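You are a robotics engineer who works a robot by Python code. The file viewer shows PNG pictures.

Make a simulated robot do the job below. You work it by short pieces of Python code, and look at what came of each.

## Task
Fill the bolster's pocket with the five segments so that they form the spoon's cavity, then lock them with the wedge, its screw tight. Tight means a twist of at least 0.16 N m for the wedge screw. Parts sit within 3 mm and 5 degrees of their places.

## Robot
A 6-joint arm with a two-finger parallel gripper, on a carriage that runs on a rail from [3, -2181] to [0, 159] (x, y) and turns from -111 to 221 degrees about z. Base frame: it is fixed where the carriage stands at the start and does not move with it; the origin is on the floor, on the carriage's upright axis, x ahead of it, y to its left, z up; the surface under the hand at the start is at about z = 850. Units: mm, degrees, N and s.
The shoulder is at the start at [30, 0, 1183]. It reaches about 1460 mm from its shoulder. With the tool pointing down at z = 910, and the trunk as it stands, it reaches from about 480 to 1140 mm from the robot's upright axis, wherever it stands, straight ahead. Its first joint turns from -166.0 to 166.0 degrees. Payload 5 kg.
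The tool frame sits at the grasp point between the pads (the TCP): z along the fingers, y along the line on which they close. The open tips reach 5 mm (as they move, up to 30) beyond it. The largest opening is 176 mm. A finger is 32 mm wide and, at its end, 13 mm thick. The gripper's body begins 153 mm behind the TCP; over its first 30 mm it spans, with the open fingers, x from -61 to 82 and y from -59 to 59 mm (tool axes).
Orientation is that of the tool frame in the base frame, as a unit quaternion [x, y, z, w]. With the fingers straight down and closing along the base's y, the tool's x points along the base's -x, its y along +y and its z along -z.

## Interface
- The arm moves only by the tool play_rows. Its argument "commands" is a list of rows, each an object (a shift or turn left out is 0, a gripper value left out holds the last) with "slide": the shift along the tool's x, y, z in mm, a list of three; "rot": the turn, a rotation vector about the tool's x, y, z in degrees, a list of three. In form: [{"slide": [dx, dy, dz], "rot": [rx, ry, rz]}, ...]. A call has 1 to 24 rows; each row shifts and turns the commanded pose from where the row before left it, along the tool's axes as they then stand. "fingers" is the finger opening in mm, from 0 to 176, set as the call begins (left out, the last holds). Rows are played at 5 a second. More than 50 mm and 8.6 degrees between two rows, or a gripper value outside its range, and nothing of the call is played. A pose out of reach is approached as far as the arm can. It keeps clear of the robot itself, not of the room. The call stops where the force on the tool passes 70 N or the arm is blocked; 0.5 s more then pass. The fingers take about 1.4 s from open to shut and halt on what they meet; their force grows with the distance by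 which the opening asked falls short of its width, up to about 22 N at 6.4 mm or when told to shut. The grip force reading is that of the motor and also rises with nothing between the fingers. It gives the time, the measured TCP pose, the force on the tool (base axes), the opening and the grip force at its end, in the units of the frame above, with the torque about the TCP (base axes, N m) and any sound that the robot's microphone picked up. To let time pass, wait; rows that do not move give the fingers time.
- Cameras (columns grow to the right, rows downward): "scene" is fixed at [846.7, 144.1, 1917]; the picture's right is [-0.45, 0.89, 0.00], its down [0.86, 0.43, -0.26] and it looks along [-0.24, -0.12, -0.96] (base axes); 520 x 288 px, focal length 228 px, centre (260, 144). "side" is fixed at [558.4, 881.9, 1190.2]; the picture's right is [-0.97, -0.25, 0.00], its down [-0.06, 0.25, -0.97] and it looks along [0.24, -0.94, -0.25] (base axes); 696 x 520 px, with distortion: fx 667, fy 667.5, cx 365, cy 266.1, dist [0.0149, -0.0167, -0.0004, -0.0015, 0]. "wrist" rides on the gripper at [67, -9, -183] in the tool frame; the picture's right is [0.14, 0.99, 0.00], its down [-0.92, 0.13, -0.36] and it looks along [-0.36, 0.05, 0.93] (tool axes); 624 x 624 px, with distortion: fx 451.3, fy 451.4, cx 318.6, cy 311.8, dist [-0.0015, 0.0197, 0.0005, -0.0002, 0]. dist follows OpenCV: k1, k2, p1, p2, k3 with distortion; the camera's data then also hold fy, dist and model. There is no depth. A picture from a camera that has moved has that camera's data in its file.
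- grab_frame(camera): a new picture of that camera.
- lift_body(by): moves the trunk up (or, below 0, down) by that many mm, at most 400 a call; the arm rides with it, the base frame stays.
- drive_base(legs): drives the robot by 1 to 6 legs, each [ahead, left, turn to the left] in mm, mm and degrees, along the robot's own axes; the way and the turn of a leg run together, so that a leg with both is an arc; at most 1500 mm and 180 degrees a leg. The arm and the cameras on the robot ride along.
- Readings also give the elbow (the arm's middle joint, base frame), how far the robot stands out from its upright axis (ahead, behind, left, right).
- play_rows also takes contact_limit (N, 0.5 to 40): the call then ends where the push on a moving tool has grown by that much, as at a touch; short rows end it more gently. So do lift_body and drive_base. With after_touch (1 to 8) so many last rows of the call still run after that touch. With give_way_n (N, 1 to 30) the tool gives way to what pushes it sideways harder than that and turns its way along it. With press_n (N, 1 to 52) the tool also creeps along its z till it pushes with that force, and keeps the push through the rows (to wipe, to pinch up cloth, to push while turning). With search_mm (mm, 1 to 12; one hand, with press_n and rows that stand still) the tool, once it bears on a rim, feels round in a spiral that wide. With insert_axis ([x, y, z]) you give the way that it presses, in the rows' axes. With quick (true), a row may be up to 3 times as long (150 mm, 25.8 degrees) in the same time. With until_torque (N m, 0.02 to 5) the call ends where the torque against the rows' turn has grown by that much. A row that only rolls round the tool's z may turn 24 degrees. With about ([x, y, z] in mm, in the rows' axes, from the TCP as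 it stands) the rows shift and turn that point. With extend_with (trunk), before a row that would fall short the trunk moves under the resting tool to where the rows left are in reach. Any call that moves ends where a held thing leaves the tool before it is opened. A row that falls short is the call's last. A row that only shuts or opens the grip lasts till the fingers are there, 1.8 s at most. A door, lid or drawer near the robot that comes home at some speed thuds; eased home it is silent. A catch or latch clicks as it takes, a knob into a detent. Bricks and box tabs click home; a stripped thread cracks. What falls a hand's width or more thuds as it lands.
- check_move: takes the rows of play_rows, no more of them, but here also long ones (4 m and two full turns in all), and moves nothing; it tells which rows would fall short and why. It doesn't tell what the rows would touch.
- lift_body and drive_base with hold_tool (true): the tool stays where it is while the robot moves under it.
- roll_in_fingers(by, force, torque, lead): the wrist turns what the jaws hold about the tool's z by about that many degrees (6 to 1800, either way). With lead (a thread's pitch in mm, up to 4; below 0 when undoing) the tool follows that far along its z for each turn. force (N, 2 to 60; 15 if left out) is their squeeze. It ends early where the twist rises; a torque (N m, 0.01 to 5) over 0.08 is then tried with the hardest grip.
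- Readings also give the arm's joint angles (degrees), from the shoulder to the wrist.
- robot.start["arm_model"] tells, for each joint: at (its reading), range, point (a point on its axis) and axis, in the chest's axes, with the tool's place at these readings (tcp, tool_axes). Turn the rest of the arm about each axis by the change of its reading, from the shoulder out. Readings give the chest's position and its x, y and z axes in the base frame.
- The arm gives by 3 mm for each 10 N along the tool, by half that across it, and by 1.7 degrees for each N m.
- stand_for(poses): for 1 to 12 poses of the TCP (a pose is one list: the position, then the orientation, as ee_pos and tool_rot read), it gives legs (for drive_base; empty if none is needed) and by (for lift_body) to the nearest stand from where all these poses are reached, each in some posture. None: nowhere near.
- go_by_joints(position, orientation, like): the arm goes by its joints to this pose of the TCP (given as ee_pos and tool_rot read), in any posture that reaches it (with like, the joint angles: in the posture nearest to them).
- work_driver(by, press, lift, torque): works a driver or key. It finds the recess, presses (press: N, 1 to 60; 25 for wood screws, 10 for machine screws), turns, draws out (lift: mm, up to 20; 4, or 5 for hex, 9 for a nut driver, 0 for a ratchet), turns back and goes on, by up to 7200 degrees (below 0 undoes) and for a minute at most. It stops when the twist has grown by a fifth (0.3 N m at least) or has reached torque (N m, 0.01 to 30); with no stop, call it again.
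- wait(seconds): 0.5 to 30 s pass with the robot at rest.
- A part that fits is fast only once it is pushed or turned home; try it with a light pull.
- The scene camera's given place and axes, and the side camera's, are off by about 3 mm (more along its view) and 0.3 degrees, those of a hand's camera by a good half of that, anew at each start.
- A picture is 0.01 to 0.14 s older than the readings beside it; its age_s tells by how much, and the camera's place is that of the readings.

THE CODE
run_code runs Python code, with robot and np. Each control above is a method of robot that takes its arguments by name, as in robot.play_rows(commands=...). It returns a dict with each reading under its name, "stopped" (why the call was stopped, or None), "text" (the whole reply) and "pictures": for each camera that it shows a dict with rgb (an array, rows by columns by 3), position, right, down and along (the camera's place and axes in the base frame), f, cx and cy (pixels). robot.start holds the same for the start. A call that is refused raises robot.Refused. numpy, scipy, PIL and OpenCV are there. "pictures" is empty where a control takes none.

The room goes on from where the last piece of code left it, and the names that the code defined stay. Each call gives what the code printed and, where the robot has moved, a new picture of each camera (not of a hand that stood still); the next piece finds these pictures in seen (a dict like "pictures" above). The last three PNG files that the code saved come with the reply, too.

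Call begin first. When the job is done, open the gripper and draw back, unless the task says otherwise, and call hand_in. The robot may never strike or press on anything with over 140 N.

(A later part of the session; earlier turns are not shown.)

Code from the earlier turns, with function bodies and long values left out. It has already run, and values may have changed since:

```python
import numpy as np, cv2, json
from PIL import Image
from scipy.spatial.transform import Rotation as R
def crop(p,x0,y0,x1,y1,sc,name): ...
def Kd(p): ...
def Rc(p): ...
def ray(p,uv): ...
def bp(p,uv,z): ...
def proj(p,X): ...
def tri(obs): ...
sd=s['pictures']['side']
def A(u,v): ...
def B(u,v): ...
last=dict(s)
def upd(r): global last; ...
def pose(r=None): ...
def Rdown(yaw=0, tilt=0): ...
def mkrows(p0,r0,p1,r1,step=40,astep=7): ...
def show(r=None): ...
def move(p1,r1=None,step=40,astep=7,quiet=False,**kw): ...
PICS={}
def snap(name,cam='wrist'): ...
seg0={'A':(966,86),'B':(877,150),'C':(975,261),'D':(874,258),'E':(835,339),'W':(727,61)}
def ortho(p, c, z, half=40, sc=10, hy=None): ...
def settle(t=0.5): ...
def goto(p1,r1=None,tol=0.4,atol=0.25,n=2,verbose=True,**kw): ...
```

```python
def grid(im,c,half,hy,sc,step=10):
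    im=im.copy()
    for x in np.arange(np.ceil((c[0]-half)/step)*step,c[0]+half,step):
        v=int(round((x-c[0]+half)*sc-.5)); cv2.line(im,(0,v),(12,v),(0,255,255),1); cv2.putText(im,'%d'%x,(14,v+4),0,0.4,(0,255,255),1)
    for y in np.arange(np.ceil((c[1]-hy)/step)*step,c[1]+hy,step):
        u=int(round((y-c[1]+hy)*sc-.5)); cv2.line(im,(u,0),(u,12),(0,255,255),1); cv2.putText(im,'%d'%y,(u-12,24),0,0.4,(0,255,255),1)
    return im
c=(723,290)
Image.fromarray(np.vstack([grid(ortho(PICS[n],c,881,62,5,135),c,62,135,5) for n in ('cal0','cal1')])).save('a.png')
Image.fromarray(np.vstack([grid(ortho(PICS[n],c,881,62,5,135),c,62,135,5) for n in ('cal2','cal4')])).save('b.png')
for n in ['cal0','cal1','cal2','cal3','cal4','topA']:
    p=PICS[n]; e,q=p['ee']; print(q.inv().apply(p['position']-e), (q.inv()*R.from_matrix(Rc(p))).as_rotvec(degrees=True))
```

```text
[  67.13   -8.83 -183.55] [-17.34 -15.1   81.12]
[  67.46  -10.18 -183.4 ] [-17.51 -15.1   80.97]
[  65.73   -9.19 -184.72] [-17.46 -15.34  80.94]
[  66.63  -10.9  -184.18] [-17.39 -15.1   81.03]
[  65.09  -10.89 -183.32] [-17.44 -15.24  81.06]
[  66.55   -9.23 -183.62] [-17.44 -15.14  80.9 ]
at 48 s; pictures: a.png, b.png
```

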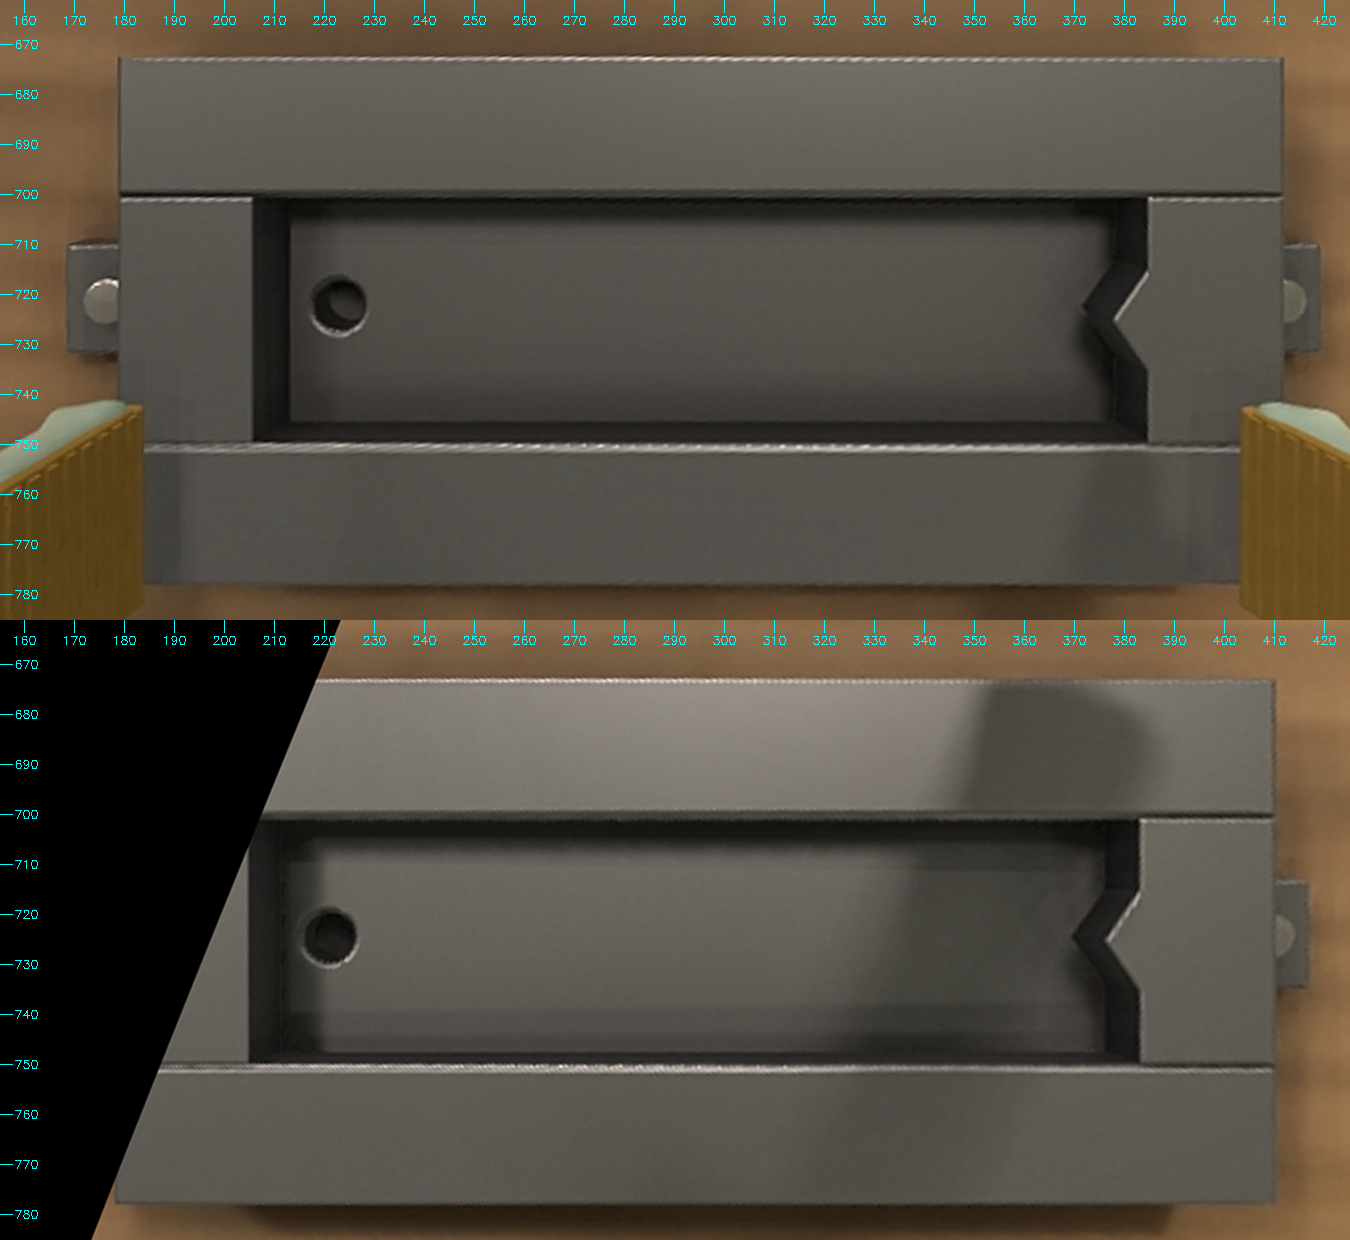

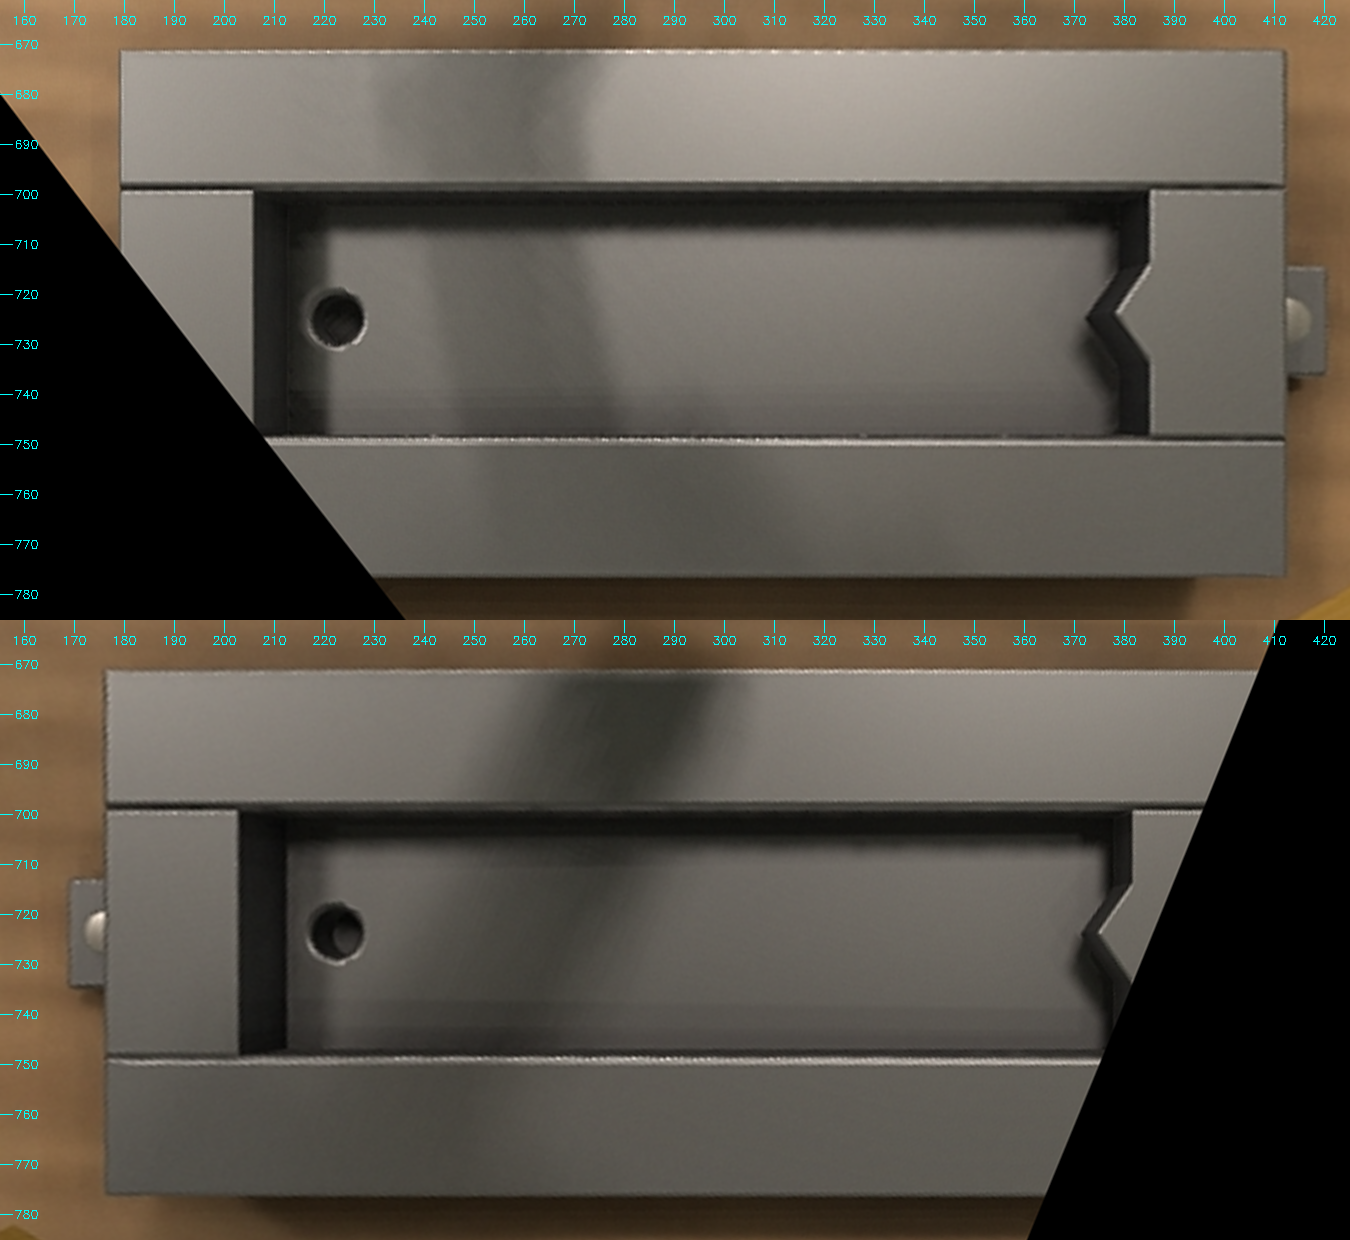

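```python
from scipy.optimize import least_squares
from scipy.ndimage import map_coordinates, gaussian_filter1d
def feat(p,kind):
    k='_f'+kind
    if k not in p:
        im=p['rgb'].astype(np.float32)
        if kind=='lum': p[k]=im.mean(2)
        elif kind=='chroma': p[k]=100*(im[...,0]-im[...,2])/(im.sum(2)/3+10)
        elif kind=='rb': p[k]=im[...,0]-im[...,2]
        elif kind=='blue': p[k]=im[...,2]
    return p[k]
def edgepts(p,a,b,kind,sign,rng=3.0,n=12,thr=3,mask=None,avg=1.0):
    # a,b 3D; normal = z x (b-a); sign=+1: feature grows along normal
    a=np.array(a,float);b=np.array(b,float);t=(b-a);L=np.linalg.norm(t);t/=L
    nn=np.cross([0,0,1],t);nn/=np.linalg.norm(nn)
    F=feat(p,kind);ds=np.arange(-rng-1,rng+1.001,0.1);out=[]
    for f in (np.arange(n)+.5)/n:
        c=a+t*L*f
        prof=0;ok=True
        for o in (-avg,-avg/2,0,avg/2,avg):
            uv=proj(p,c+o*t+ds[:,None]*nn)
            if uv.min()<2 or uv[:,0].max()>F.shape[1]-3 or uv[:,1].max()>F.shape[0]-3: ok=False;break
            if mask is not None and mask[uv[:,1].astype(int),uv[:,0].astype(int)].any(): ok=False;break
            prof=prof+map_coordinates(F,[uv[:,1],uv[:,0]],order=1)/5
        if not ok: continue
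        g=sign*gaussian_filter1d(prof,2.5,order=1)*10
        i=10+np.argmax(g[10:-10])
        if g[i]<thr or i in(10,len(g)-11): continue
        d=ds[i]+0.1*0.5*(g[i-1]-g[i+1])/(g[i-1]-2*g[i]+g[i+1])
        out.append(proj(p,c+d*nn)[0])
    return np.array(out).reshape(-1,2)
mask176=np.zeros((624,624),np.uint8)
cv2.fillPoly(mask176,[np.array([(0,240),(120,228),(122,315),(0,405)]),np.array([(522,286),(624,320),(624,505),(497,358)]),np.array([(0,520),(624,580),(624,624),(0,624)])],1)
# bolster model: local u along +x, v along +y
def bol_lines(P):
    x0,y0,yaw,z,W,L,vl,vr,nd,nw=P
    Rz=R.from_euler('z',yaw,degrees=True)
    f=lambda u,v:Rz.apply([u,v,0])+[x0,y0,z]
    return [(f(-W/2,-L/2+3),f(-W/2,L/2-3),'chroma',1),(f(-W/2+3,L/2),f(W/2-3,L/2),'chroma',1),(f(W/2,L/2-3),f(W/2,-L/2+3),'chroma',1),(f(W/2-3,-L/2),f(-W/2+3,-L/2),'chroma',1),
      (f(-22,vl),f(22,vl),'lum',-1),(f(-23,vr),f(-12,vr),'lum',1),(f(12,vr),f(23,vr),'lum',1),(f(-nw*.85,vr-nd*.15),f(-nw*.15,vr-nd*.85),'lum',1),(f(nw*.15,vr-nd*.85),f(nw*.85,vr-nd*.15),'lum',1)]
P0=np.array([724.3,294.5,0,881,105,232,-89.5,89.3,7,10])
names=['cal0','cal1','cal2','cal3','cal4','bol1']
OBS={}
for nme in names:
    OBS[nme]=[edgepts(PICS[nme],a,b,k,sg,rng=3.5,n=16 if i<4 else 6,mask=mask176,thr=8) for i,(a,b,k,sg) in enumerate(bol_lines(P0))]
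    print(nme,[len(o) for o in OBS[nme]])
def adj(p,d):
    q=dict(p);M=Rc(p)
    q['position']=np.array(p['position'])+M@d[:3]
    M2=M@R.from_rotvec(d[3:6],degrees=True).as_matrix()
    q['right'],q['down'],q['along']=M2.T
    return q
def lres(p,lines,obs):
    r=[]
    for ln,o in zip(lines,obs):
        if len(o)==0: continue
        a,b=ln[:2]
        nrm=np.cross(a-p['position'],b-p['position']);nrm/=np.linalg.norm(nrm)
        v=ray(p,o);v/=np.linalg.norm(v,axis=1)[:,None]
        r.append(v@nrm*p['f'])
    return np.concatenate(r) if r else np.zeros(0)
def res(x):
    L=bol_lines(x[:10]);r=[lres(adj(PICS[n],x[10:16]),L,OBS[n]) for n in names]
    return np.concatenate(r+[x[10:13]/2*0.3,x[13:16]/0.2*0.3])
o=least_squares(res,np.r_[P0,np.zeros(6)],loss='soft_l1',f_scale=0.5)
print(o.x, np.std(o.fun))
L=bol_lines(o.x[:10])
for n in names: print(n,[round(float(np.median(lres(adj(PICS[n],o.x[10:]),[l],[ob]))),2) if len(ob) else None for l,ob in zip(L,OBS[n])])
```

```text
cal0 [16, 7, 15, 7, 6, 6, 6, 6, 6]
cal1 [13, 12, 16, 0, 4, 6, 6, 6, 6]
cal2 [16, 12, 12, 4, 5, 6, 6, 6, 6]
cal3 [13, 6, 16, 13, 6, 5, 6, 6, 6]
cal4 [16, 0, 13, 12, 6, 6, 0, 6, 2]
bol1 [16, 5, 16, 11, 6, 6, 6, 6, 6]
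[724.22 294.68   3.18 892.48 107.75 237.19 -91.66  91.05   7.64   9.97   0.86   4.73 -15.6   -0.01   0.73  -3.02] 1.3666457937796905
cal0 [0.36, -3.09, -0.53, 3.09, -3.58, -3.47, -3.26, -2.86, -3.09]
cal1 [0.98, 1.73, -0.38, None, 0.47, 1.75, 1.61, 1.21, 1.3]
cal2 [-0.23, -0.52, 0.3, 0.22, -0.07, -0.12, -0.24, -0.11, -0.74]
cal3 [-0.94, 0.2, 1.86, 0.88, -1.52, -0.2, -0.02, 0.53, -0.95]
cal4 [0.66, None, -0.31, -1.15, 1.46, 2.53, None, 1.53, 2.16]
bol1 [-0.46, 0.24, -0.2, -1.15, 0.57, 0.01, 0.09, 0.27, -0.09]
at 48 s; pictures: none, as the robot has not moved
```

```python
def res(x):
    L=bol_lines(x[:10]);r=[lres(adj(PICS[n],x[10:16]+x[16+6*i:22+6*i]),L,OBS[n])/0.4 for i,n in enumerate(names)]
    d=x[16:].reshape(-1,6)
    return np.concatenate(r+[x[10:13]/1.5,x[13:16]/0.15,(d[:,:3]/0.7).ravel(),(d[:,3:]/0.1).ravel()])
o=least_squares(res,np.r_[P0,np.zeros(6+6*len(names))])
print(o.x[:16], np.std(o.fun)); print(o.x[16:].reshape(-1,6))
L=bol_lines(o.x[:10])
for i,n in enumerate(names):
    q=adj(PICS[n],o.x[10:16]+o.x[16+6*i:22+6*i])
    e,qq=PICS[n]['ee']
    print(n,[round(float(np.median(lres(q,[l],[ob]))),2) if len(ob) else None for l,ob in zip(L,OBS[n])], qq.inv().apply(q['position']-e))
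r=robot.grab_frame(camera='wrist'); print({k:v for k,v in r.items() if k!='pictures'}); print(r['pictures']['wrist']['position'],PICS['cal4']['position'],seen['wrist']['position'], last['ee_pos'])
```

```text
[723.99 294.12   0.03 875.06 108.1  238.22 -91.91  91.36   7.14  10.4   -0.27  -1.37  -0.56   0.05   0.13   0.04] 0.4504315386887774
[[-1.12 -0.61  0.29  0.07 -0.08 -0.04]
 [ 0.41  0.33 -0.61 -0.04  0.11  0.06]
 [ 0.17 -0.52  0.23 -0.05  0.    0.04]
 [ 0.13  1.04 -0.38 -0.03 -0.04  0.04]
 [-0.62 -0.55 -0.62 -0.01 -0.04 -0.04]
 [ 0.97  0.01  0.95  0.07  0.1  -0.03]]
cal0 [0.04, -0.11, -0.02, 0.12, -0.02, -0.09, 0.03, 0.16, -0.13] [  68.87  -10.48 -183.09]
cal1 [-0.04, 0.02, -0.11, None, -0.03, -0.04, 0.04, 0.16, -0.16] [  68.85  -10.23 -184.11]
cal2 [-0.01, 0.14, -0.05, 0.02, 0.06, -0.0, 0.01, 0.01, -0.24] [  67.57   -9.56 -184.34]
cal3 [0.05, -0.1, 0.01, -0.11, -0.16, -0.03, 0.03, 0.1, -0.03] [  67.25  -11.13 -184.94]
cal4 [-0.03, None, -0.1, 0.12, 0.16, 0.05, None, 0.1, -0.26] [  67.16  -12.08 -183.72]
bol1 [-0.03, 0.14, -0.12, -0.01, 0.01, -0.02, -0.01, 0.17, -0.02] [  68.91   -9.34 -183.12]
{'stopped': None, 'text': 'taken', 'taken': ''}
[ 726.1  320.3 1133.9] [ 726.1  320.3 1133.9] [ 726.1  320.3 1133.9] [702.0, 258.5, 950.7]
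at 48 s; pictures: none, as the robot has not moved
```

```python
CMD=[None,None]
LOG=[]
def gbj(p,r,like=None,log=True):
    kw={}
    if like is not None: kw['like']=like
    else: kw['like']=last['joint angles']
    rr=upd(robot.go_by_joints(position=[float(x) for x in p],orientation=[float(x) for x in r.as_quat()],**kw))
    CMD[0]=np.array(p,float);CMD[1]=r
    return rr
def mv(p1,r1=None,step=40,astep=7,wait=0.5,verbose=True,**kw):
    p1=np.array(p1,float)
    if r1 is None: r1=CMD[1]
    rows=mkrows(CMD[0],CMD[1],p1,r1,step,astep)
    while rows:
        r=upd(robot.play_rows(commands=rows[:24],**kw)); rows=rows[24:]
        if r['stopped']: break
    if r['stopped']:
        CMD[0],CMD[1]=pose()
    else:
        CMD[0]=p1;CMD[1]=r1
        if wait: settle(wait)
    if verbose: show()
    return r
def pnp_bol(p,P,mask=mask176,it=2,rng=3.5):
    L=bol_lines(P);d=np.zeros(6)
    for k in range(it):
        ob=[edgepts(adj(p,d),a,b,kk,sg,rng=rng if k==0 else 1.5,n=16 if i<4 else 6,mask=mask,thr=8) for i,(a,b,kk,sg) in enumerate(L)]
        oo=least_squares(lambda x:np.r_[lres(adj(p,x),L,ob)/0.3,x[:3]/1.5,x[3:]/0.2],d,loss='soft_l1');d=oo.x
    return adj(p,d),ob
Pb=o.x[:10].copy()
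mv_start=pose(); CMD[0],CMD[1]=mv_start
mv([720,280,990],Rdown(0))
T=np.array([745,290,950.])
for i,off in enumerate([(0,0,40),(40,30,10),(-40,-30,20)]):
    mv(T+off,verbose=False,wait=0)
    r=gbj(T,Rdown(0)); settle(); show(); p=snap('rep%d'%i)
    q,_=pnp_bol(p,Pb); print('  cam',p['position'],'pnp',q['position'],'centre px',proj(q,[724,294,875]))
print(r['text'])
for i,off in enumerate([(0,0,40),(40,30,10),(-40,-30,20)]):
    mv(T+off,verbose=False,wait=0)
    mv(T); p=snap('rep%d'%(i+3))
    q,_=pnp_bol(p,Pb); print('  cam',p['position'],'pnp',q['position'],'centre px',proj(q,[724,294,875]))
```

```text
t 52.4 pos [719.2 279.9 987.9] rpy [-0.11 -0.   -0.11] F [-0.5, -0.1, -0.6] M [-0.03, -0.02, -0.01] open 176.1 gf 0.2 stop None 
t 54.4 pos [744.3 288.6 949.6] rpy [-0.11  0.11 -0.23] F [-1.4, -1.3, 0.4] M [-0.03, 0.0, 0.01] open 176.1 gf 0.0 stop None 
  cam [ 678.3  282.  1134.9] pnp [ 677.3   279.75 1135.34] centre px [[331.29 229.81]]
t 56.9 pos [745.1 288.3 949.7] rpy [-0.    0.11 -0.11] F [-0.8, -1.1, -0.1] M [0.0, 0.01, 0.0] open 176.1 gf 0.1 stop None 
  cam [ 678.6  281.9 1134.6] pnp [ 677.36  280.18 1135.09] centre px [[331.42 229.29]]
t 59.3 pos [745.2 290.9 950.6] rpy [ 0.11  0.23 -0.34] F [-0.5, 0.0, -0.2] M [0.03, 0.02, 0.04] open 176.1 gf 0.1 stop None 
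  cam [ 678.7  282.  1134.6] pnp [ 677.62  280.3  1135.08] centre px [[331.21 229.29]]
time_s: 58.8
ee_pos: [745.7, 291.2, 950.3]
tool_rot: [0.002, 1.0, -0.001, -0.004]
ft_force: [0.5, 0.0, -1.3]
moment: [0.03, 0.06, 0.0]
opening: 176.1
finger_force: 0.0
joint angles: [-22.1, 41.6, 0.0, 102.9, -0.1, 36.0, 22.4]
elbow: [459.9, 174.6, 1639.1]
trunk travel left (down, up): [-150.0, 200.0]
robot x, y, heading: [-1.7, 3.6, -0.1]
stands out: [818.0, 247.0, 410.0, 2412.0]
chest position: [0.1, -1.1, 1183.1]
chest axes: [[1.0, 0.0, -0.0001], [0.0, 1.0, 0.0001], [0.0001, -0.0001, 1.0]]
t 61.7 pos [744.5 289.5 947.9] rpy [ 0.11  0.23 -0.23] F [-0.9, -0.7, -0.6] M [-0.01, -0.01, 0.03] open 176.1 gf 0.0 stop None 
  cam [ 676.7  280.5 1132.9] pnp [ 675.74  280.39 1133.47] centre px [[330.28 232.47]]
t 64.4 pos [744.8 290.  950.7] rpy [ 0.11  0.23 -0.23] F [0.8, 0.3, 0.0] M [-0.01, -0.01, 0.0] open 176.1 gf 0.0 stop None 
  cam [ 678.8  280.1 1133.9] pnp [ 677.63  279.7  1135.41] centre px [[331.48 229.  ]]
t 66.6 pos [744.4 289.7 951.4] rpy [ 0.11  0.11 -0.34] F [-0.4, -0.1, 0.0] M [0.01, 0.02, 0.0] open 176.1 gf 0.0 stop None 
  cam [ 676.3  279.8 1134.4] pnp [ 676.53  279.23 1135.65] centre px [[332.62 230.55]]
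at 67 s; pictures: scene, wrist, side
```

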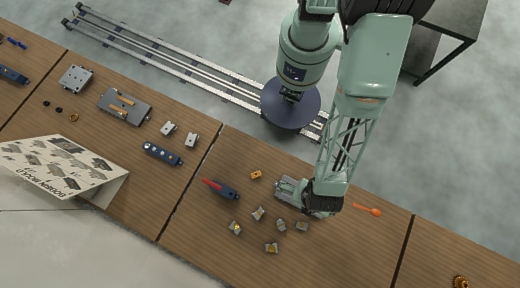

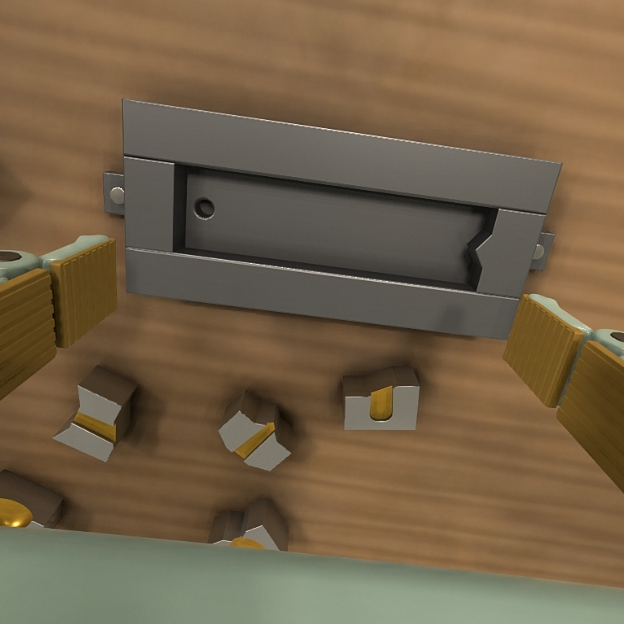

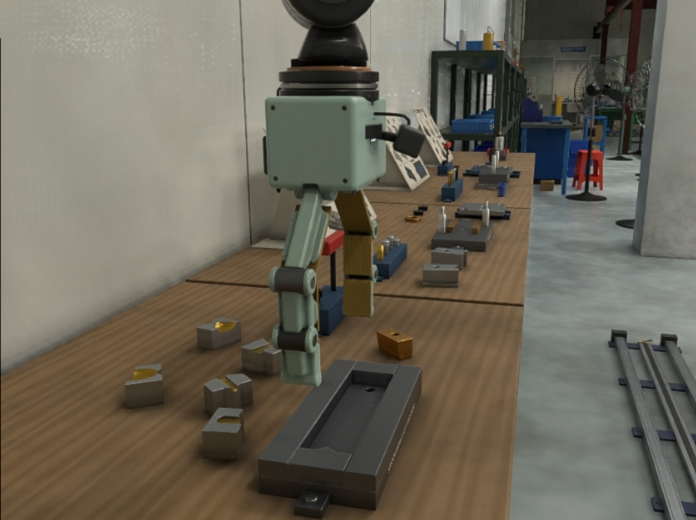

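```python
def chk(tag):
    p=snap('tmp'); q,_=pnp_bol(p,Pb)
    Rq=R.from_matrix(Rc(q))
    global REF
    if tag=='ref': REF=q
    # tool-level point seen from camera
    X0=np.array([745,290,950.]); Xc=Rc(REF).T@(X0-REF['position']); X=q['position']+Rc(q)@Xc
    X0=np.array([735,290,875.]); Xc=Rc(REF).T@(X0-REF['position']); X2=q['position']+Rc(q)@Xc
    print(tag,'tcp d',X-[745,290,950],'low d',X2-X0,'rot',(Rq*R.from_matrix(Rc(REF)).inv()).as_rotvec(degrees=True),'read',np.array(last['ee_pos'])-T)
gbj(T,Rdown(0)); settle(); chk('ref')
for k in range(2):
    upd(robot.play_rows(commands=[{'slide':[0,0,0]}]));settle();chk('zero')
for k in range(3):
    upd(robot.play_rows(commands=[{'slide':[0,0,5]}]));settle();chk('down5')
gbj(T,Rdown(0)); settle(); chk('gbj')
upd(robot.play_rows(commands=[{'slide':[0,0,5]}]*4,contact_limit=5));settle();chk('down20 cl')
gbj(T+[0,0,-20],Rdown(0)); settle(); chk('gbj -20')
gbj(T+[0.5,0,-20],Rdown(0)); settle(); chk('gbj -20 +.5x')
gbj(T+[0.5,0.5,-20],Rdown(0)); settle(); chk('gbj -20 +.5x+.5y')
upd(robot.play_rows(commands=[{'slide':[0,0.5,0]}]));settle();chk('row y .5')
upd(robot.play_rows(commands=[{'slide':[0,0.5,0]}]));settle();chk('row y .5')
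```

```text
ref tcp d [-0.   -0.01 -0.02] low d [-0.   -0.01 -0.03] rot [0. 0. 0.] read [1.1 0.9 1. ]
zero tcp d [-0.05 -0.04 -0.02] low d [-0.04 -0.03 -0.03] rot [ 0.   -0.01  0.  ] read [1.1 0.9 1. ]
zero tcp d [-0.05 -0.05 -0.04] low d [-0.03 -0.04 -0.05] rot [ 0.01 -0.02  0.  ] read [1.1 0.9 1. ]
down5 tcp d [-0.11 -0.04 -5.85] low d [-0.2  -0.04 -5.85] rot [0.   0.07 0.01] read [-0.4  0.8 -6.8]
down5 tcp d [  0.15  -0.94 -10.92] low d [  0.25  -1.   -10.94] rot [-0.05 -0.07 -0.02] read [  0.6  -1.  -11.7]
down5 tcp d [  0.3   -0.79 -16.26] low d [  0.28  -0.92 -16.26] rot [-0.1   0.02  0.  ] read [  0.1   0.8 -16.7]
gbj tcp d [-0.27 -0.17 -0.33] low d [-0.23 -0.14 -0.34] rot [ 0.03 -0.03  0.  ] read [-0.2  0.2 -0.5]
down20 cl tcp d [  0.11  -1.13 -21.33] low d [  0.18  -1.16 -21.35] rot [-0.02 -0.06 -0.01] read [  0.8  -0.8 -21.3]
gbj -20 tcp d [ -0.56  -0.14 -21.26] low d [ -0.4   -0.16 -21.29] rot [-0.02 -0.13 -0.01] read [ -0.1   0.  -20.1]
gbj -20 +.5x tcp d [ -0.55  -0.13 -21.28] low d [ -0.38  -0.16 -21.31] rot [-0.03 -0.12 -0.01] read [ -0.1   0.  -20.1]
gbj -20 +.5x+.5y tcp d [ -0.53  -0.14 -21.28] low d [ -0.38  -0.16 -21.31] rot [-0.02 -0.11 -0.01] read [ -0.1   0.  -20.1]
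row y .5 tcp d [  0.49   0.3  -21.3 ] low d [  0.56   0.31 -21.31] rot [ 0.01 -0.05  0.02] read [  0.7   0.8 -19.3]
row y .5 tcp d [  0.47   0.29 -21.3 ] low d [  0.53   0.29 -21.32] rot [ 0.01 -0.04  0.02] read [  0.7   0.8 -19.3]
at 80 s; pictures: scene, wrist, side
```

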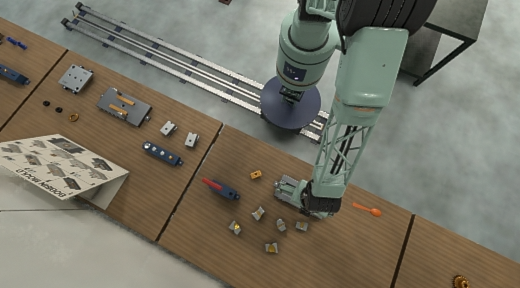

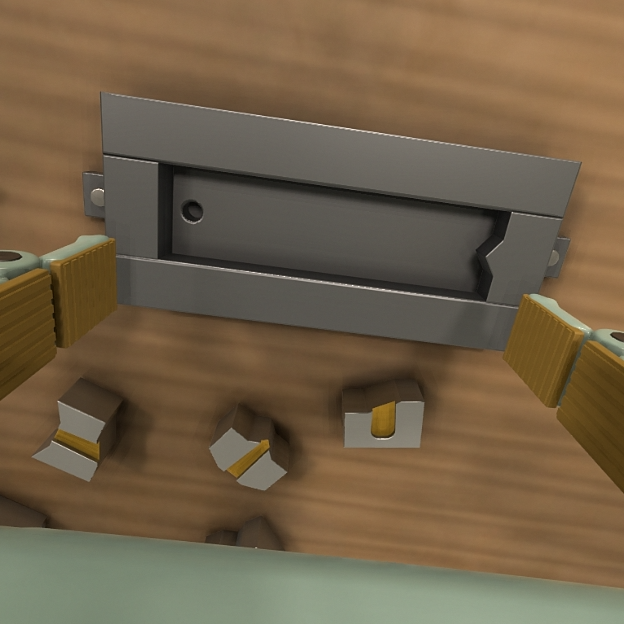

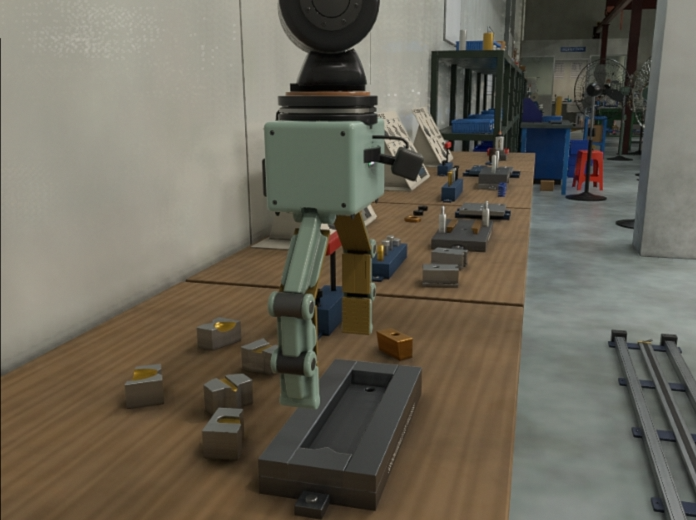

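```python
CMD[0],CMD[1]=pose()
mv([745,290,1040],Rdown(0),verbose=False)
views={'v0':([745,290,1130],Rdown(0)),
       'v1':([800,290,1030],Rdown(0,28)),
       'v2':([650,290,1000],Rdown(0,-15)),
       'v3':([740,380,1020],R.from_euler('x',-25,degrees=True)*Rdown(0,10)),
       'v4':([740,200,1030],R.from_euler('x',25,degrees=True)*Rdown(0,10)),
       'v5':([724,330,1030],Rdown(90,20)),
       'v6':([724,250,1030],Rdown(-90,20))}
for n,(p,q) in views.items():
    mv(np.array(p)+[0,0,15],q,verbose=False,wait=0)
    if last['stopped']: show(); break
    gbj(p,q); settle(); show(); pp=snap(n); pp['cmd']=(np.array(p,float),q)
Image.fromarray(np.vstack([np.hstack([PICS['v%d'%i]['rgb'] for i in (1,2,3)]),np.hstack([PICS['v%d'%i]['rgb'] for i in (4,5,0)])])).save('a.png')
```

```text
t 84.1 pos [ 744.5  290.  1130.1] rpy [-0.11  0.    0.11] F [0.2, -0.3, 0.0] M [-0.02, -0.03, 0.01] open 176.1 gf 0.0 stop None 
t 86.8 pos [ 799.5  290.3 1029.6] rpy [-0.31 27.77 -0.31] F [0.1, 0.3, -0.9] M [-0.01, 0.03, 0.04] open 176.1 gf 0.1 stop None 
t 90.1 pos [ 650.7  290.2 1001.5] rpy [ -0.25 -14.82   0.15] F [0.4, 0.7, -0.5] M [0.03, 0.0, -0.01] open 176.1 gf 0.2 stop None 
t 93.0 pos [ 741.1  379.6 1020.6] rpy [-25.52   8.87  -4.49] F [-0.1, 1.3, -0.2] M [-0.01, -0.02, -0.01] open 176.1 gf 0.1 stop None 
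t 96.4 pos [ 739.7  199.6 1030.6] rpy [25.53  9.1   4.54] F [0.7, 0.2, 0.1] M [0.02, -0.03, 0.02] open 175.9 gf 0.0 stop None 
t 101.0 pos [ 724.8  329.7 1030.3] rpy [ 0.1  20.11 90.1 ] F [-0.5, -0.5, 0.3] M [-0.08, 0.02, 0.03] open 175.9 gf 0.0 stop None 
t 108.4 pos [ 724.4  251.2 1030. ] rpy [  0.04  19.79 -90.24] F [-0.2, 0.5, 0.3] M [-0.07, 0.0, 0.02] open 175.9 gf 0.0 stop None
at 108 s; pictures: scene, wrist, side, a.png
```

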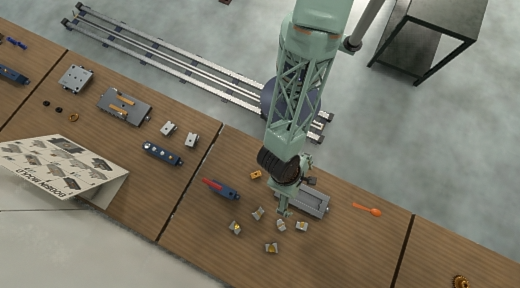

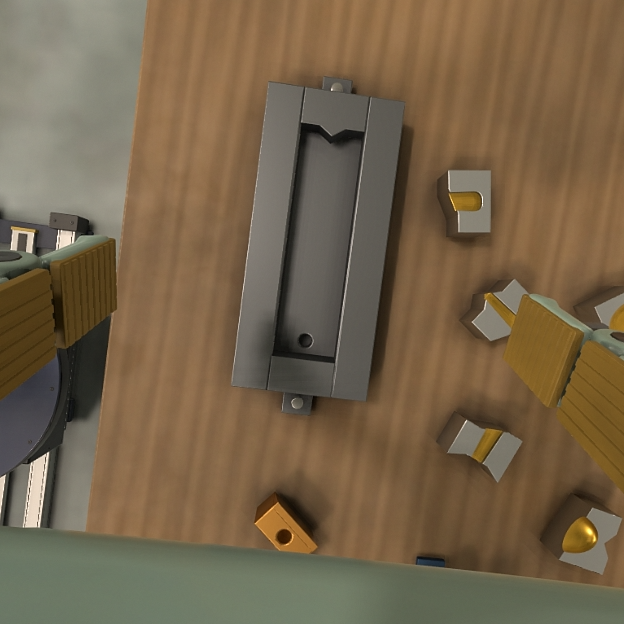

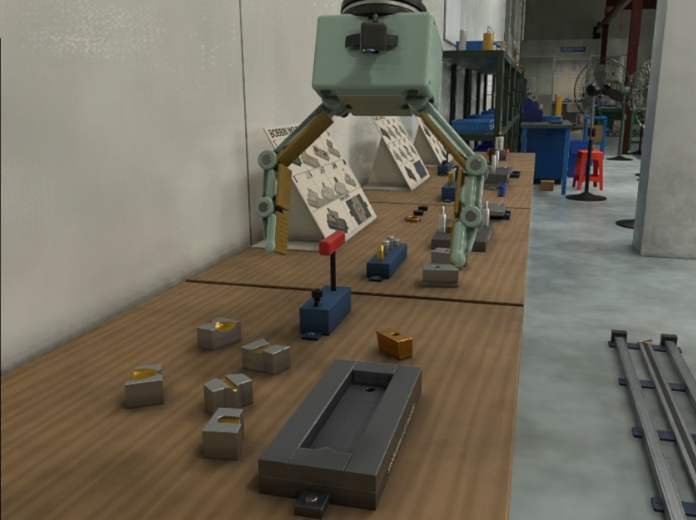

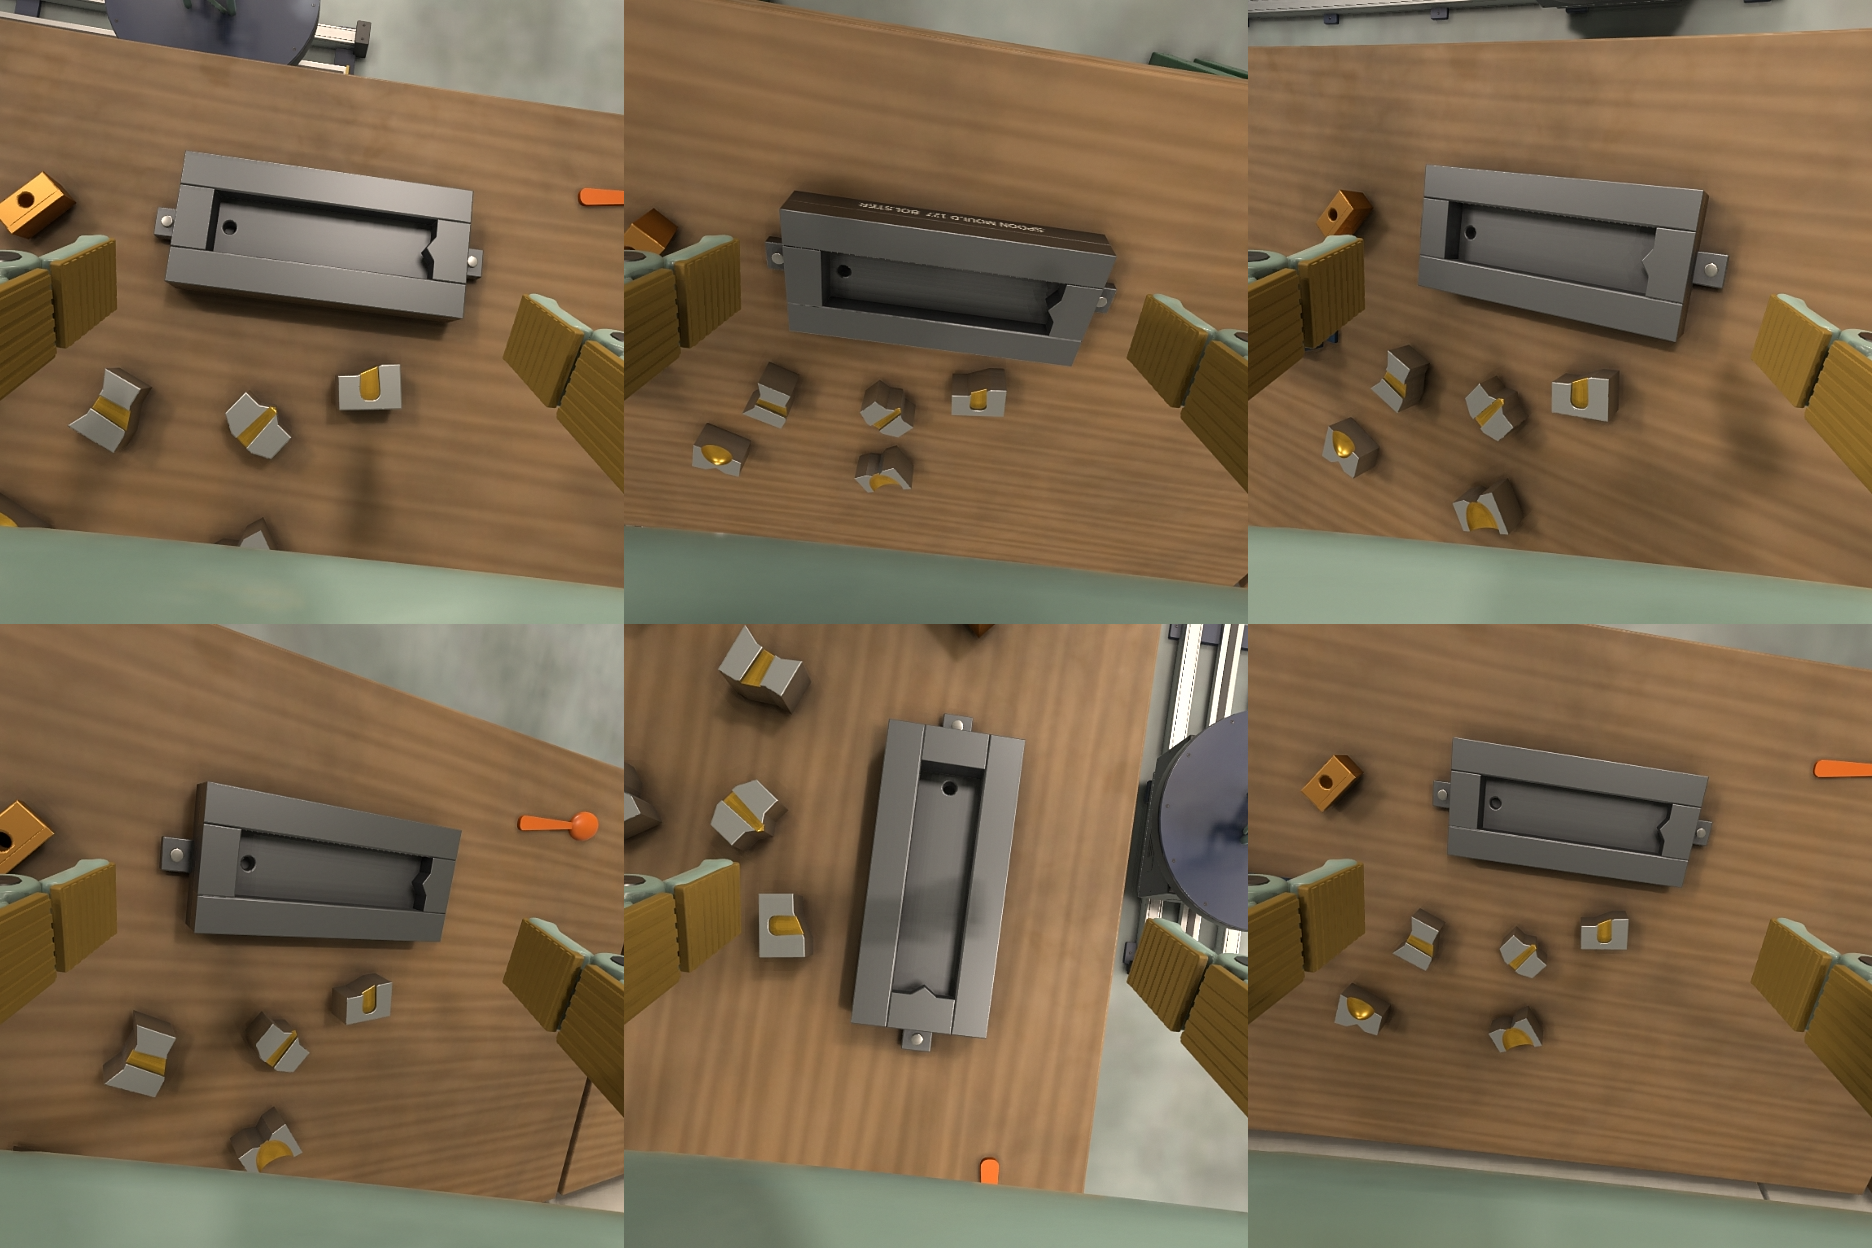

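```python
def bol_obs(p,P,rng=3.5,mask=mask176):
    out=[]
    for i,(a,b,k,sg) in enumerate(bol_lines(P)):
        nn=np.cross([0,0,1],b-a);nn/=np.linalg.norm(nn)
        side=(p['position']-a)@nn
        ok=True
        if i<4 and side>0: ok=False
        if i==4 and side<0: ok=False
        if i>4 and side>0: ok=False
        out.append(edgepts(p,a,b,k,sg,rng=rng,n=16 if i<4 else 6,mask=mask,thr=8) if ok else np.zeros((0,2)))
    return out
names=['cal0','cal1','cal2','cal3','cal4','bol1','rep0','rep3','rep5','ov1']+['v%d'%i for i in range(7)]
P=np.array([724.1,294.3,0,879,106,234,-90.3,90,7,10]);mount=np.zeros(6);D=np.zeros((len(names),6))
for it in range(2):
    OBS={n:bol_obs(adj(PICS[n],mount+D[i]),P,rng=4.5 if it==0 else 1.5) for i,n in enumerate(names)}
    o=least_squares(res,np.r_[P,mount,D.ravel()],loss='soft_l1',f_scale=2)
    P=o.x[:10];mount=o.x[10:16];D=o.x[16:].reshape(-1,6)
    print(o.x[:16], np.std(o.fun))
cov=np.linalg.inv(o.jac.T@o.jac);print('sd',np.sqrt(np.diag(cov))[:16]); print(D)
L=bol_lines(P)
for i,n in enumerate(names):
    q=adj(PICS[n],mount+D[i])
    e,qq=PICS[n].get('cmd',PICS[n]['ee'])
    print(n,[round(float(np.median(lres(q,[l],[ob]))),2) if len(ob) else None for l,ob in zip(L,OBS[n])], qq.inv().apply(q['position']-e),(qq.inv()*R.from_matrix(Rc(q))).as_rotvec(degrees=True))
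```

```text
[723.73 294.08   0.01 883.81 104.31 229.87 -88.64  88.18   6.82  10.11  -0.32   0.07  -0.15   0.14   0.14   0.08] 0.5404203877225414
[723.69 294.11   0.04 883.95 104.3  229.84 -88.62  88.17   6.92   9.95  -0.37   0.14  -0.23   0.16   0.16   0.07] 0.5363335498146303
sd [0.29 0.3  0.13 0.92 0.25 0.54 0.21 0.21 0.08 0.11 0.37 0.45 0.98 0.05 0.07 0.12]
[[-0.83 -0.29  0.09  0.04 -0.08 -0.07]
 [ 0.49  0.34 -0.53 -0.05  0.13  0.05]
 [ 0.34 -0.65  0.58 -0.08  0.02  0.01]
 [ 0.32  0.86 -0.42 -0.04 -0.06  0.  ]
 [-0.58 -0.7  -0.29 -0.02 -0.05 -0.06]
 [ 1.5   0.44  1.88  0.03  0.03 -0.07]
 [-1.23 -0.35  0.02  0.07 -0.05 -0.02]
 [ 0.35  0.21  0.04 -0.    0.03 -0.04]
 [ 0.02  1.3  -0.16 -0.04  0.02  0.02]
 [-0.02  0.04  0.3  -0.02  0.01 -0.03]
 [ 0.13  0.05  0.44  0.02  0.01  0.1 ]
 [-0.34 -0.5   0.3   0.09  0.01  0.06]
 [-0.09  0.24 -0.    0.02  0.03  0.08]
 [ 0.73 -0.53 -0.83  0.03  0.11 -0.15]
 [-0.36  0.09 -0.61 -0.02 -0.01  0.08]
 [ 0.13 -0.2  -0.12 -0.01  0.05  0.03]
 [-0.55 -0.02 -0.11  0.05 -0.1   0.02]]
cal0 [0.05, -0.19, 0.02, 0.16, 0.03, -0.08, 0.04, 0.2, -0.1] [  67.16  -10.04 -183.63] [-17.24 -14.89  81.13]
cal1 [-0.05, 0.01, -0.08, None, -0.04, -0.05, 0.06, 0.15, -0.12] [  67.31  -10.03 -184.28] [-17.64 -14.76  81.04]
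cal2 [-0.04, 0.09, -0.04, 0.01, 0.08, -0.03, -0.01, -0.03, -0.26] [  66.07   -9.27 -184.2 ] [-17.54 -15.13  80.99]
cal3 [0.04, -0.2, 0.01, -0.21, -0.07, 0.0, 0.03, 0.1, 0.05] [  65.94  -10.85 -185.14] [-17.38 -14.93  81.09]
cal4 [-0.01, None, -0.1, 0.12, 0.23, 0.06, None, 0.11, -0.17] [  65.66  -11.92 -183.6 ] [-17.4  -15.05  81.06]
bol1 [None, -0.21, -0.05, 0.04, 0.07, 0.0, 0.06, 0.22, 0.03] [  66.72   -8.59 -182.65] [-17.42 -14.93  81.06]
rep0 [0.01, -0.02, -0.04, 0.03, 0.02, -0.1, 0.05, 0.14, -0.07] [  66.4    -8.85 -185.27] [-17.4  -14.88  81.12]
rep3 [0.09, 0.02, -0.02, 0.08, 0.05, -0.07, 0.03, 0.16, -0.01] [  68.25   -8.89 -185.05] [-17.35 -15.11  81.06]
rep5 [0.04, -0.04, -0.06, 0.03, -0.03, -0.07, 0.04, 0.19, -0.09] [  67.17  -10.12 -183.77] [-17.26 -15.09  80.95]
ov1 [0.05, 0.03, 0.01, -0.01, None, -0.04, 0.03, 0.0, -0.11] [  68.15  -11.15 -182.83] [-17.53 -14.92  81.13]
v0 [-0.17, 0.02, -0.29, 0.14, 0.03, -0.04, 0.09, 0.11, -0.08] [  66.81   -9.89 -184.77] [-17.41 -14.92  80.84]
v1 [0.02, 0.28, None, 0.01, 0.12, -0.18, -0.02, -0.2, -0.38] [  68.     -9.64 -184.15] [-17.46 -15.18  81.32]
v2 [None, -0.17, -0.08, -0.13, -0.36, 0.12, 0.19, 0.29, None] [  66.74   -9.51 -185.11] [-17.27 -15.03  81.06]
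v3 [0.04, None, -0.02, 0.01, 0.02, None, None, None, None] [  67.49  -10.74 -183.87] [-17.5  -15.    81.29]
v4 [0.06, 0.22, 0.03, None, None, -0.13, 0.02, 0.09, -0.21] [  67.08  -10.39 -184.96] [-17.56 -14.71  81.16]
v5 [0.02, 0.13, -0.09, -0.03, -0.06, 0.0, -0.11, 0.06, -0.3] [  66.39   -9.26 -184.67] [-17.46 -14.77  81.09]
v6 [-0.02, 0.12, -0.09, -0.02, -0.07, -0.08, 0.03, 0.13, -0.14] [  66.26   -9.91 -184.78] [-17.46 -15.21  81.24]
at 108 s; pictures: none, as the robot has not moved
```

```python
Pb=P.copy(); MOUNT=mount.copy()
CAL={n:adj(PICS[n],mount+D[i]) for i,n in enumerate(names)}
for n in ['topA','topB','topC','topD','topE','topW']: CAL[n]=adj(PICS[n],mount)
raw={'E':(0,[(97,221),(205,206),(322,135),(422,121),(455,353),(121,397)]),
'D':(1,[(681,91),(757,150),(842,152),(868,238),(946,298),(855,418),(748,398),(630,303),(590,209)]),
'B':(2,[(1195,25),(1391,110),(1352,195),(1348,345),(1308,441),(1060,333),(1148,262),(1200,135)]),
'C':(0,[(62,241),(143,187),(229,187),(261,110),(342,59),(490,291),(165,403)]),
'A':(1,[(632,116),(941,266),(904,442),(810,421),(751,360),(670,392),(576,371)]),
'W':(2,[(1324,77),(1453,195),(1232,444),(1103,328)])}
PX={}
for n,(k,pts) in raw.items():
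    c=seg0[n]
    X=np.array([[c[0]-35+(v+.5)/7,c[1]-35+(u-490*k+.5)/7,878] for u,v in pts])
    PX[n]=proj(PICS['top'+n],X)
def overlay(p,polys,c,half=45,sc=5,col=(0,255,0)):
    uv=proj(p,c)[0]; x0,y0=int(uv[0]-half),int(uv[1]-half)
    M=np.array([[sc,0,-(x0-.5)*sc-.5],[0,sc,-(y0-.5)*sc-.5]],float)
    im=cv2.warpAffine(p['rgb'],M,(2*half*sc,2*half*sc),flags=cv2.INTER_CUBIC)
    for poly in polys:
        q=proj(p,poly)@M[:,:2].T+M[:,2]
        cv2.polylines(im,[np.round(q*16).astype(np.int32)],True,col,1,cv2.LINE_AA,4)
    return im
rows=[]
for n in 'EDB':
    X=bp(CAL['top'+n],PX[n],880)
    rows.append(np.hstack([overlay(CAL[v],[X],X.mean(0),40,4) for v in ('v2','v4','v5','v6','cal0')]))
Image.fromarray(np.vstack(rows)).save('a.png')
```

```text
at 108 s; pictures: a.png
```

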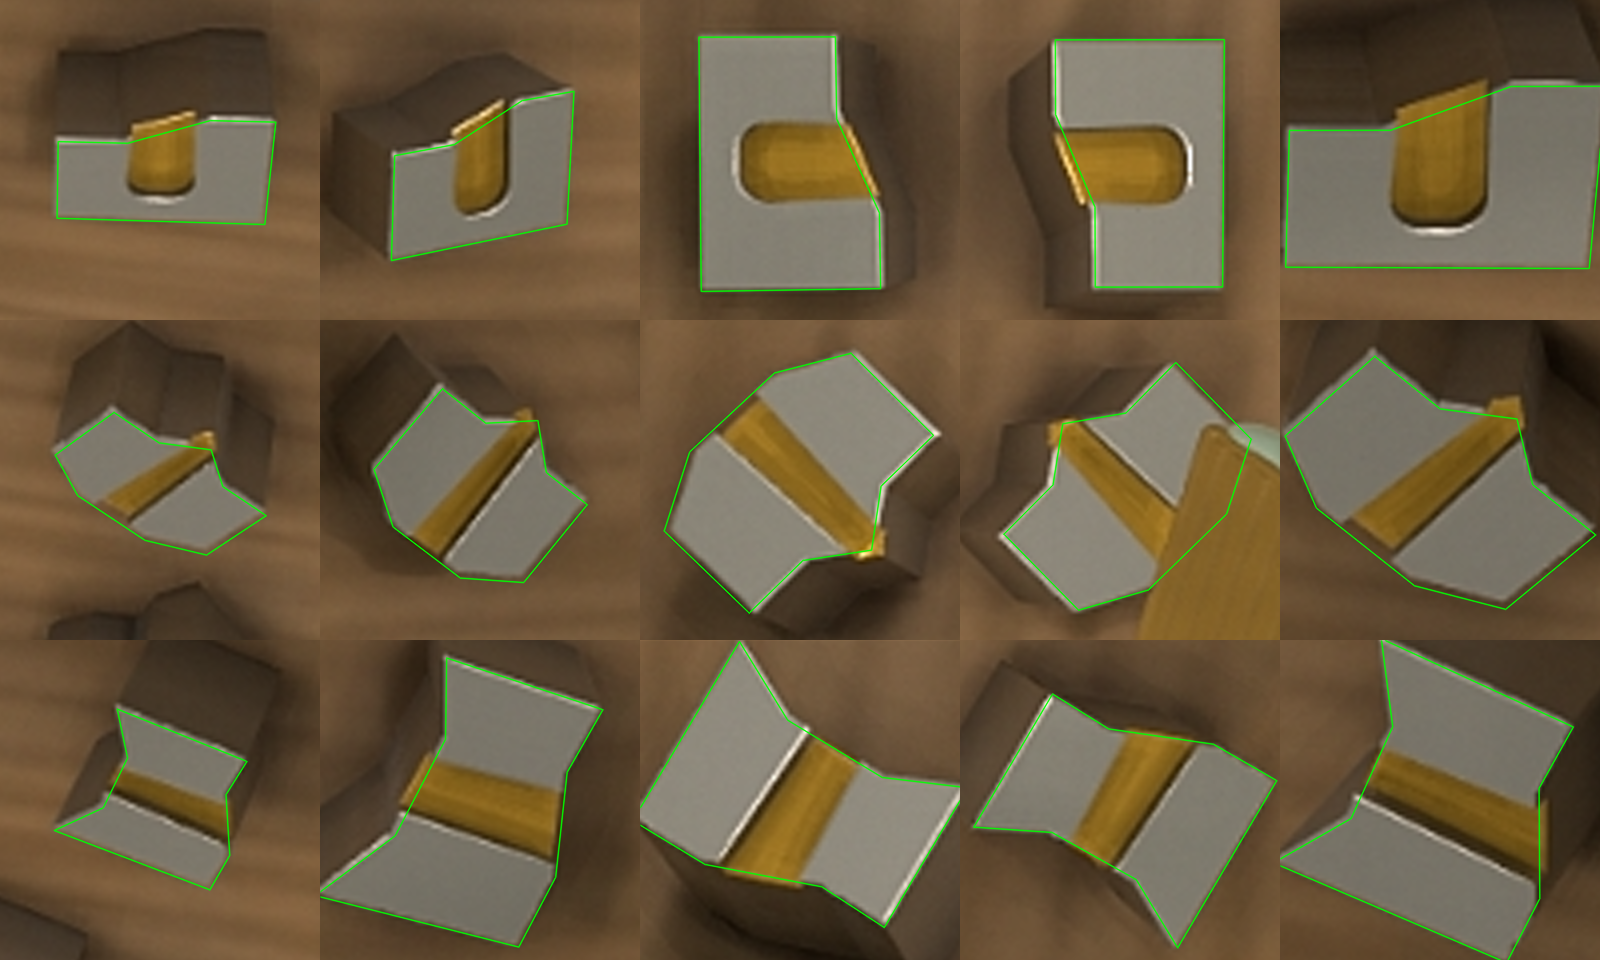

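```python
def circ(c,r,n=40):
    t=np.linspace(0,2*np.pi,n,endpoint=False); return np.c_[c[0]+r*np.cos(t),c[1]+r*np.sin(t),np.full(n,c[2])]
h=np.array([723.7,219,869.])
fl=np.array([[699.4,209,869],[748,209,869],[748,382.3,869],[733.7,382.3,869],[723.7,375.3,869],[713.7,382.3,869],[699.4,382.3,869]])
tp=fl.copy();tp[:,2]=884;tp[:2,1]=205.5
vs=('cal0','cal1','cal2','cal3','cal4','v1','v2','v3','v4','v6')
ims=[overlay(CAL[v],[circ(h,5.5),fl,tp],h,40,4) for v in vs]
Image.fromarray(np.vstack([np.hstack(ims[:5]),np.hstack(ims[5:])])).save('a.png')
X=bp(CAL['topW'],PX['W'],878)
vs=('topW','cal3','cal4','v0','v1','v3','v4','v6','ov1')
ims=[overlay(CAL[v],[X],X.mean(0)-[0,0,10],50,4) for v in vs]
ims+=[cv2.resize(overlay(sd,[],X.mean(0)-[0,0,10],25,8),(400,400))]
Image.fromarray(np.vstack([np.hstack(ims[:5]),np.hstack(ims[5:])])).save('b.png')
```

```text
at 108 s; pictures: a.png, b.png
```

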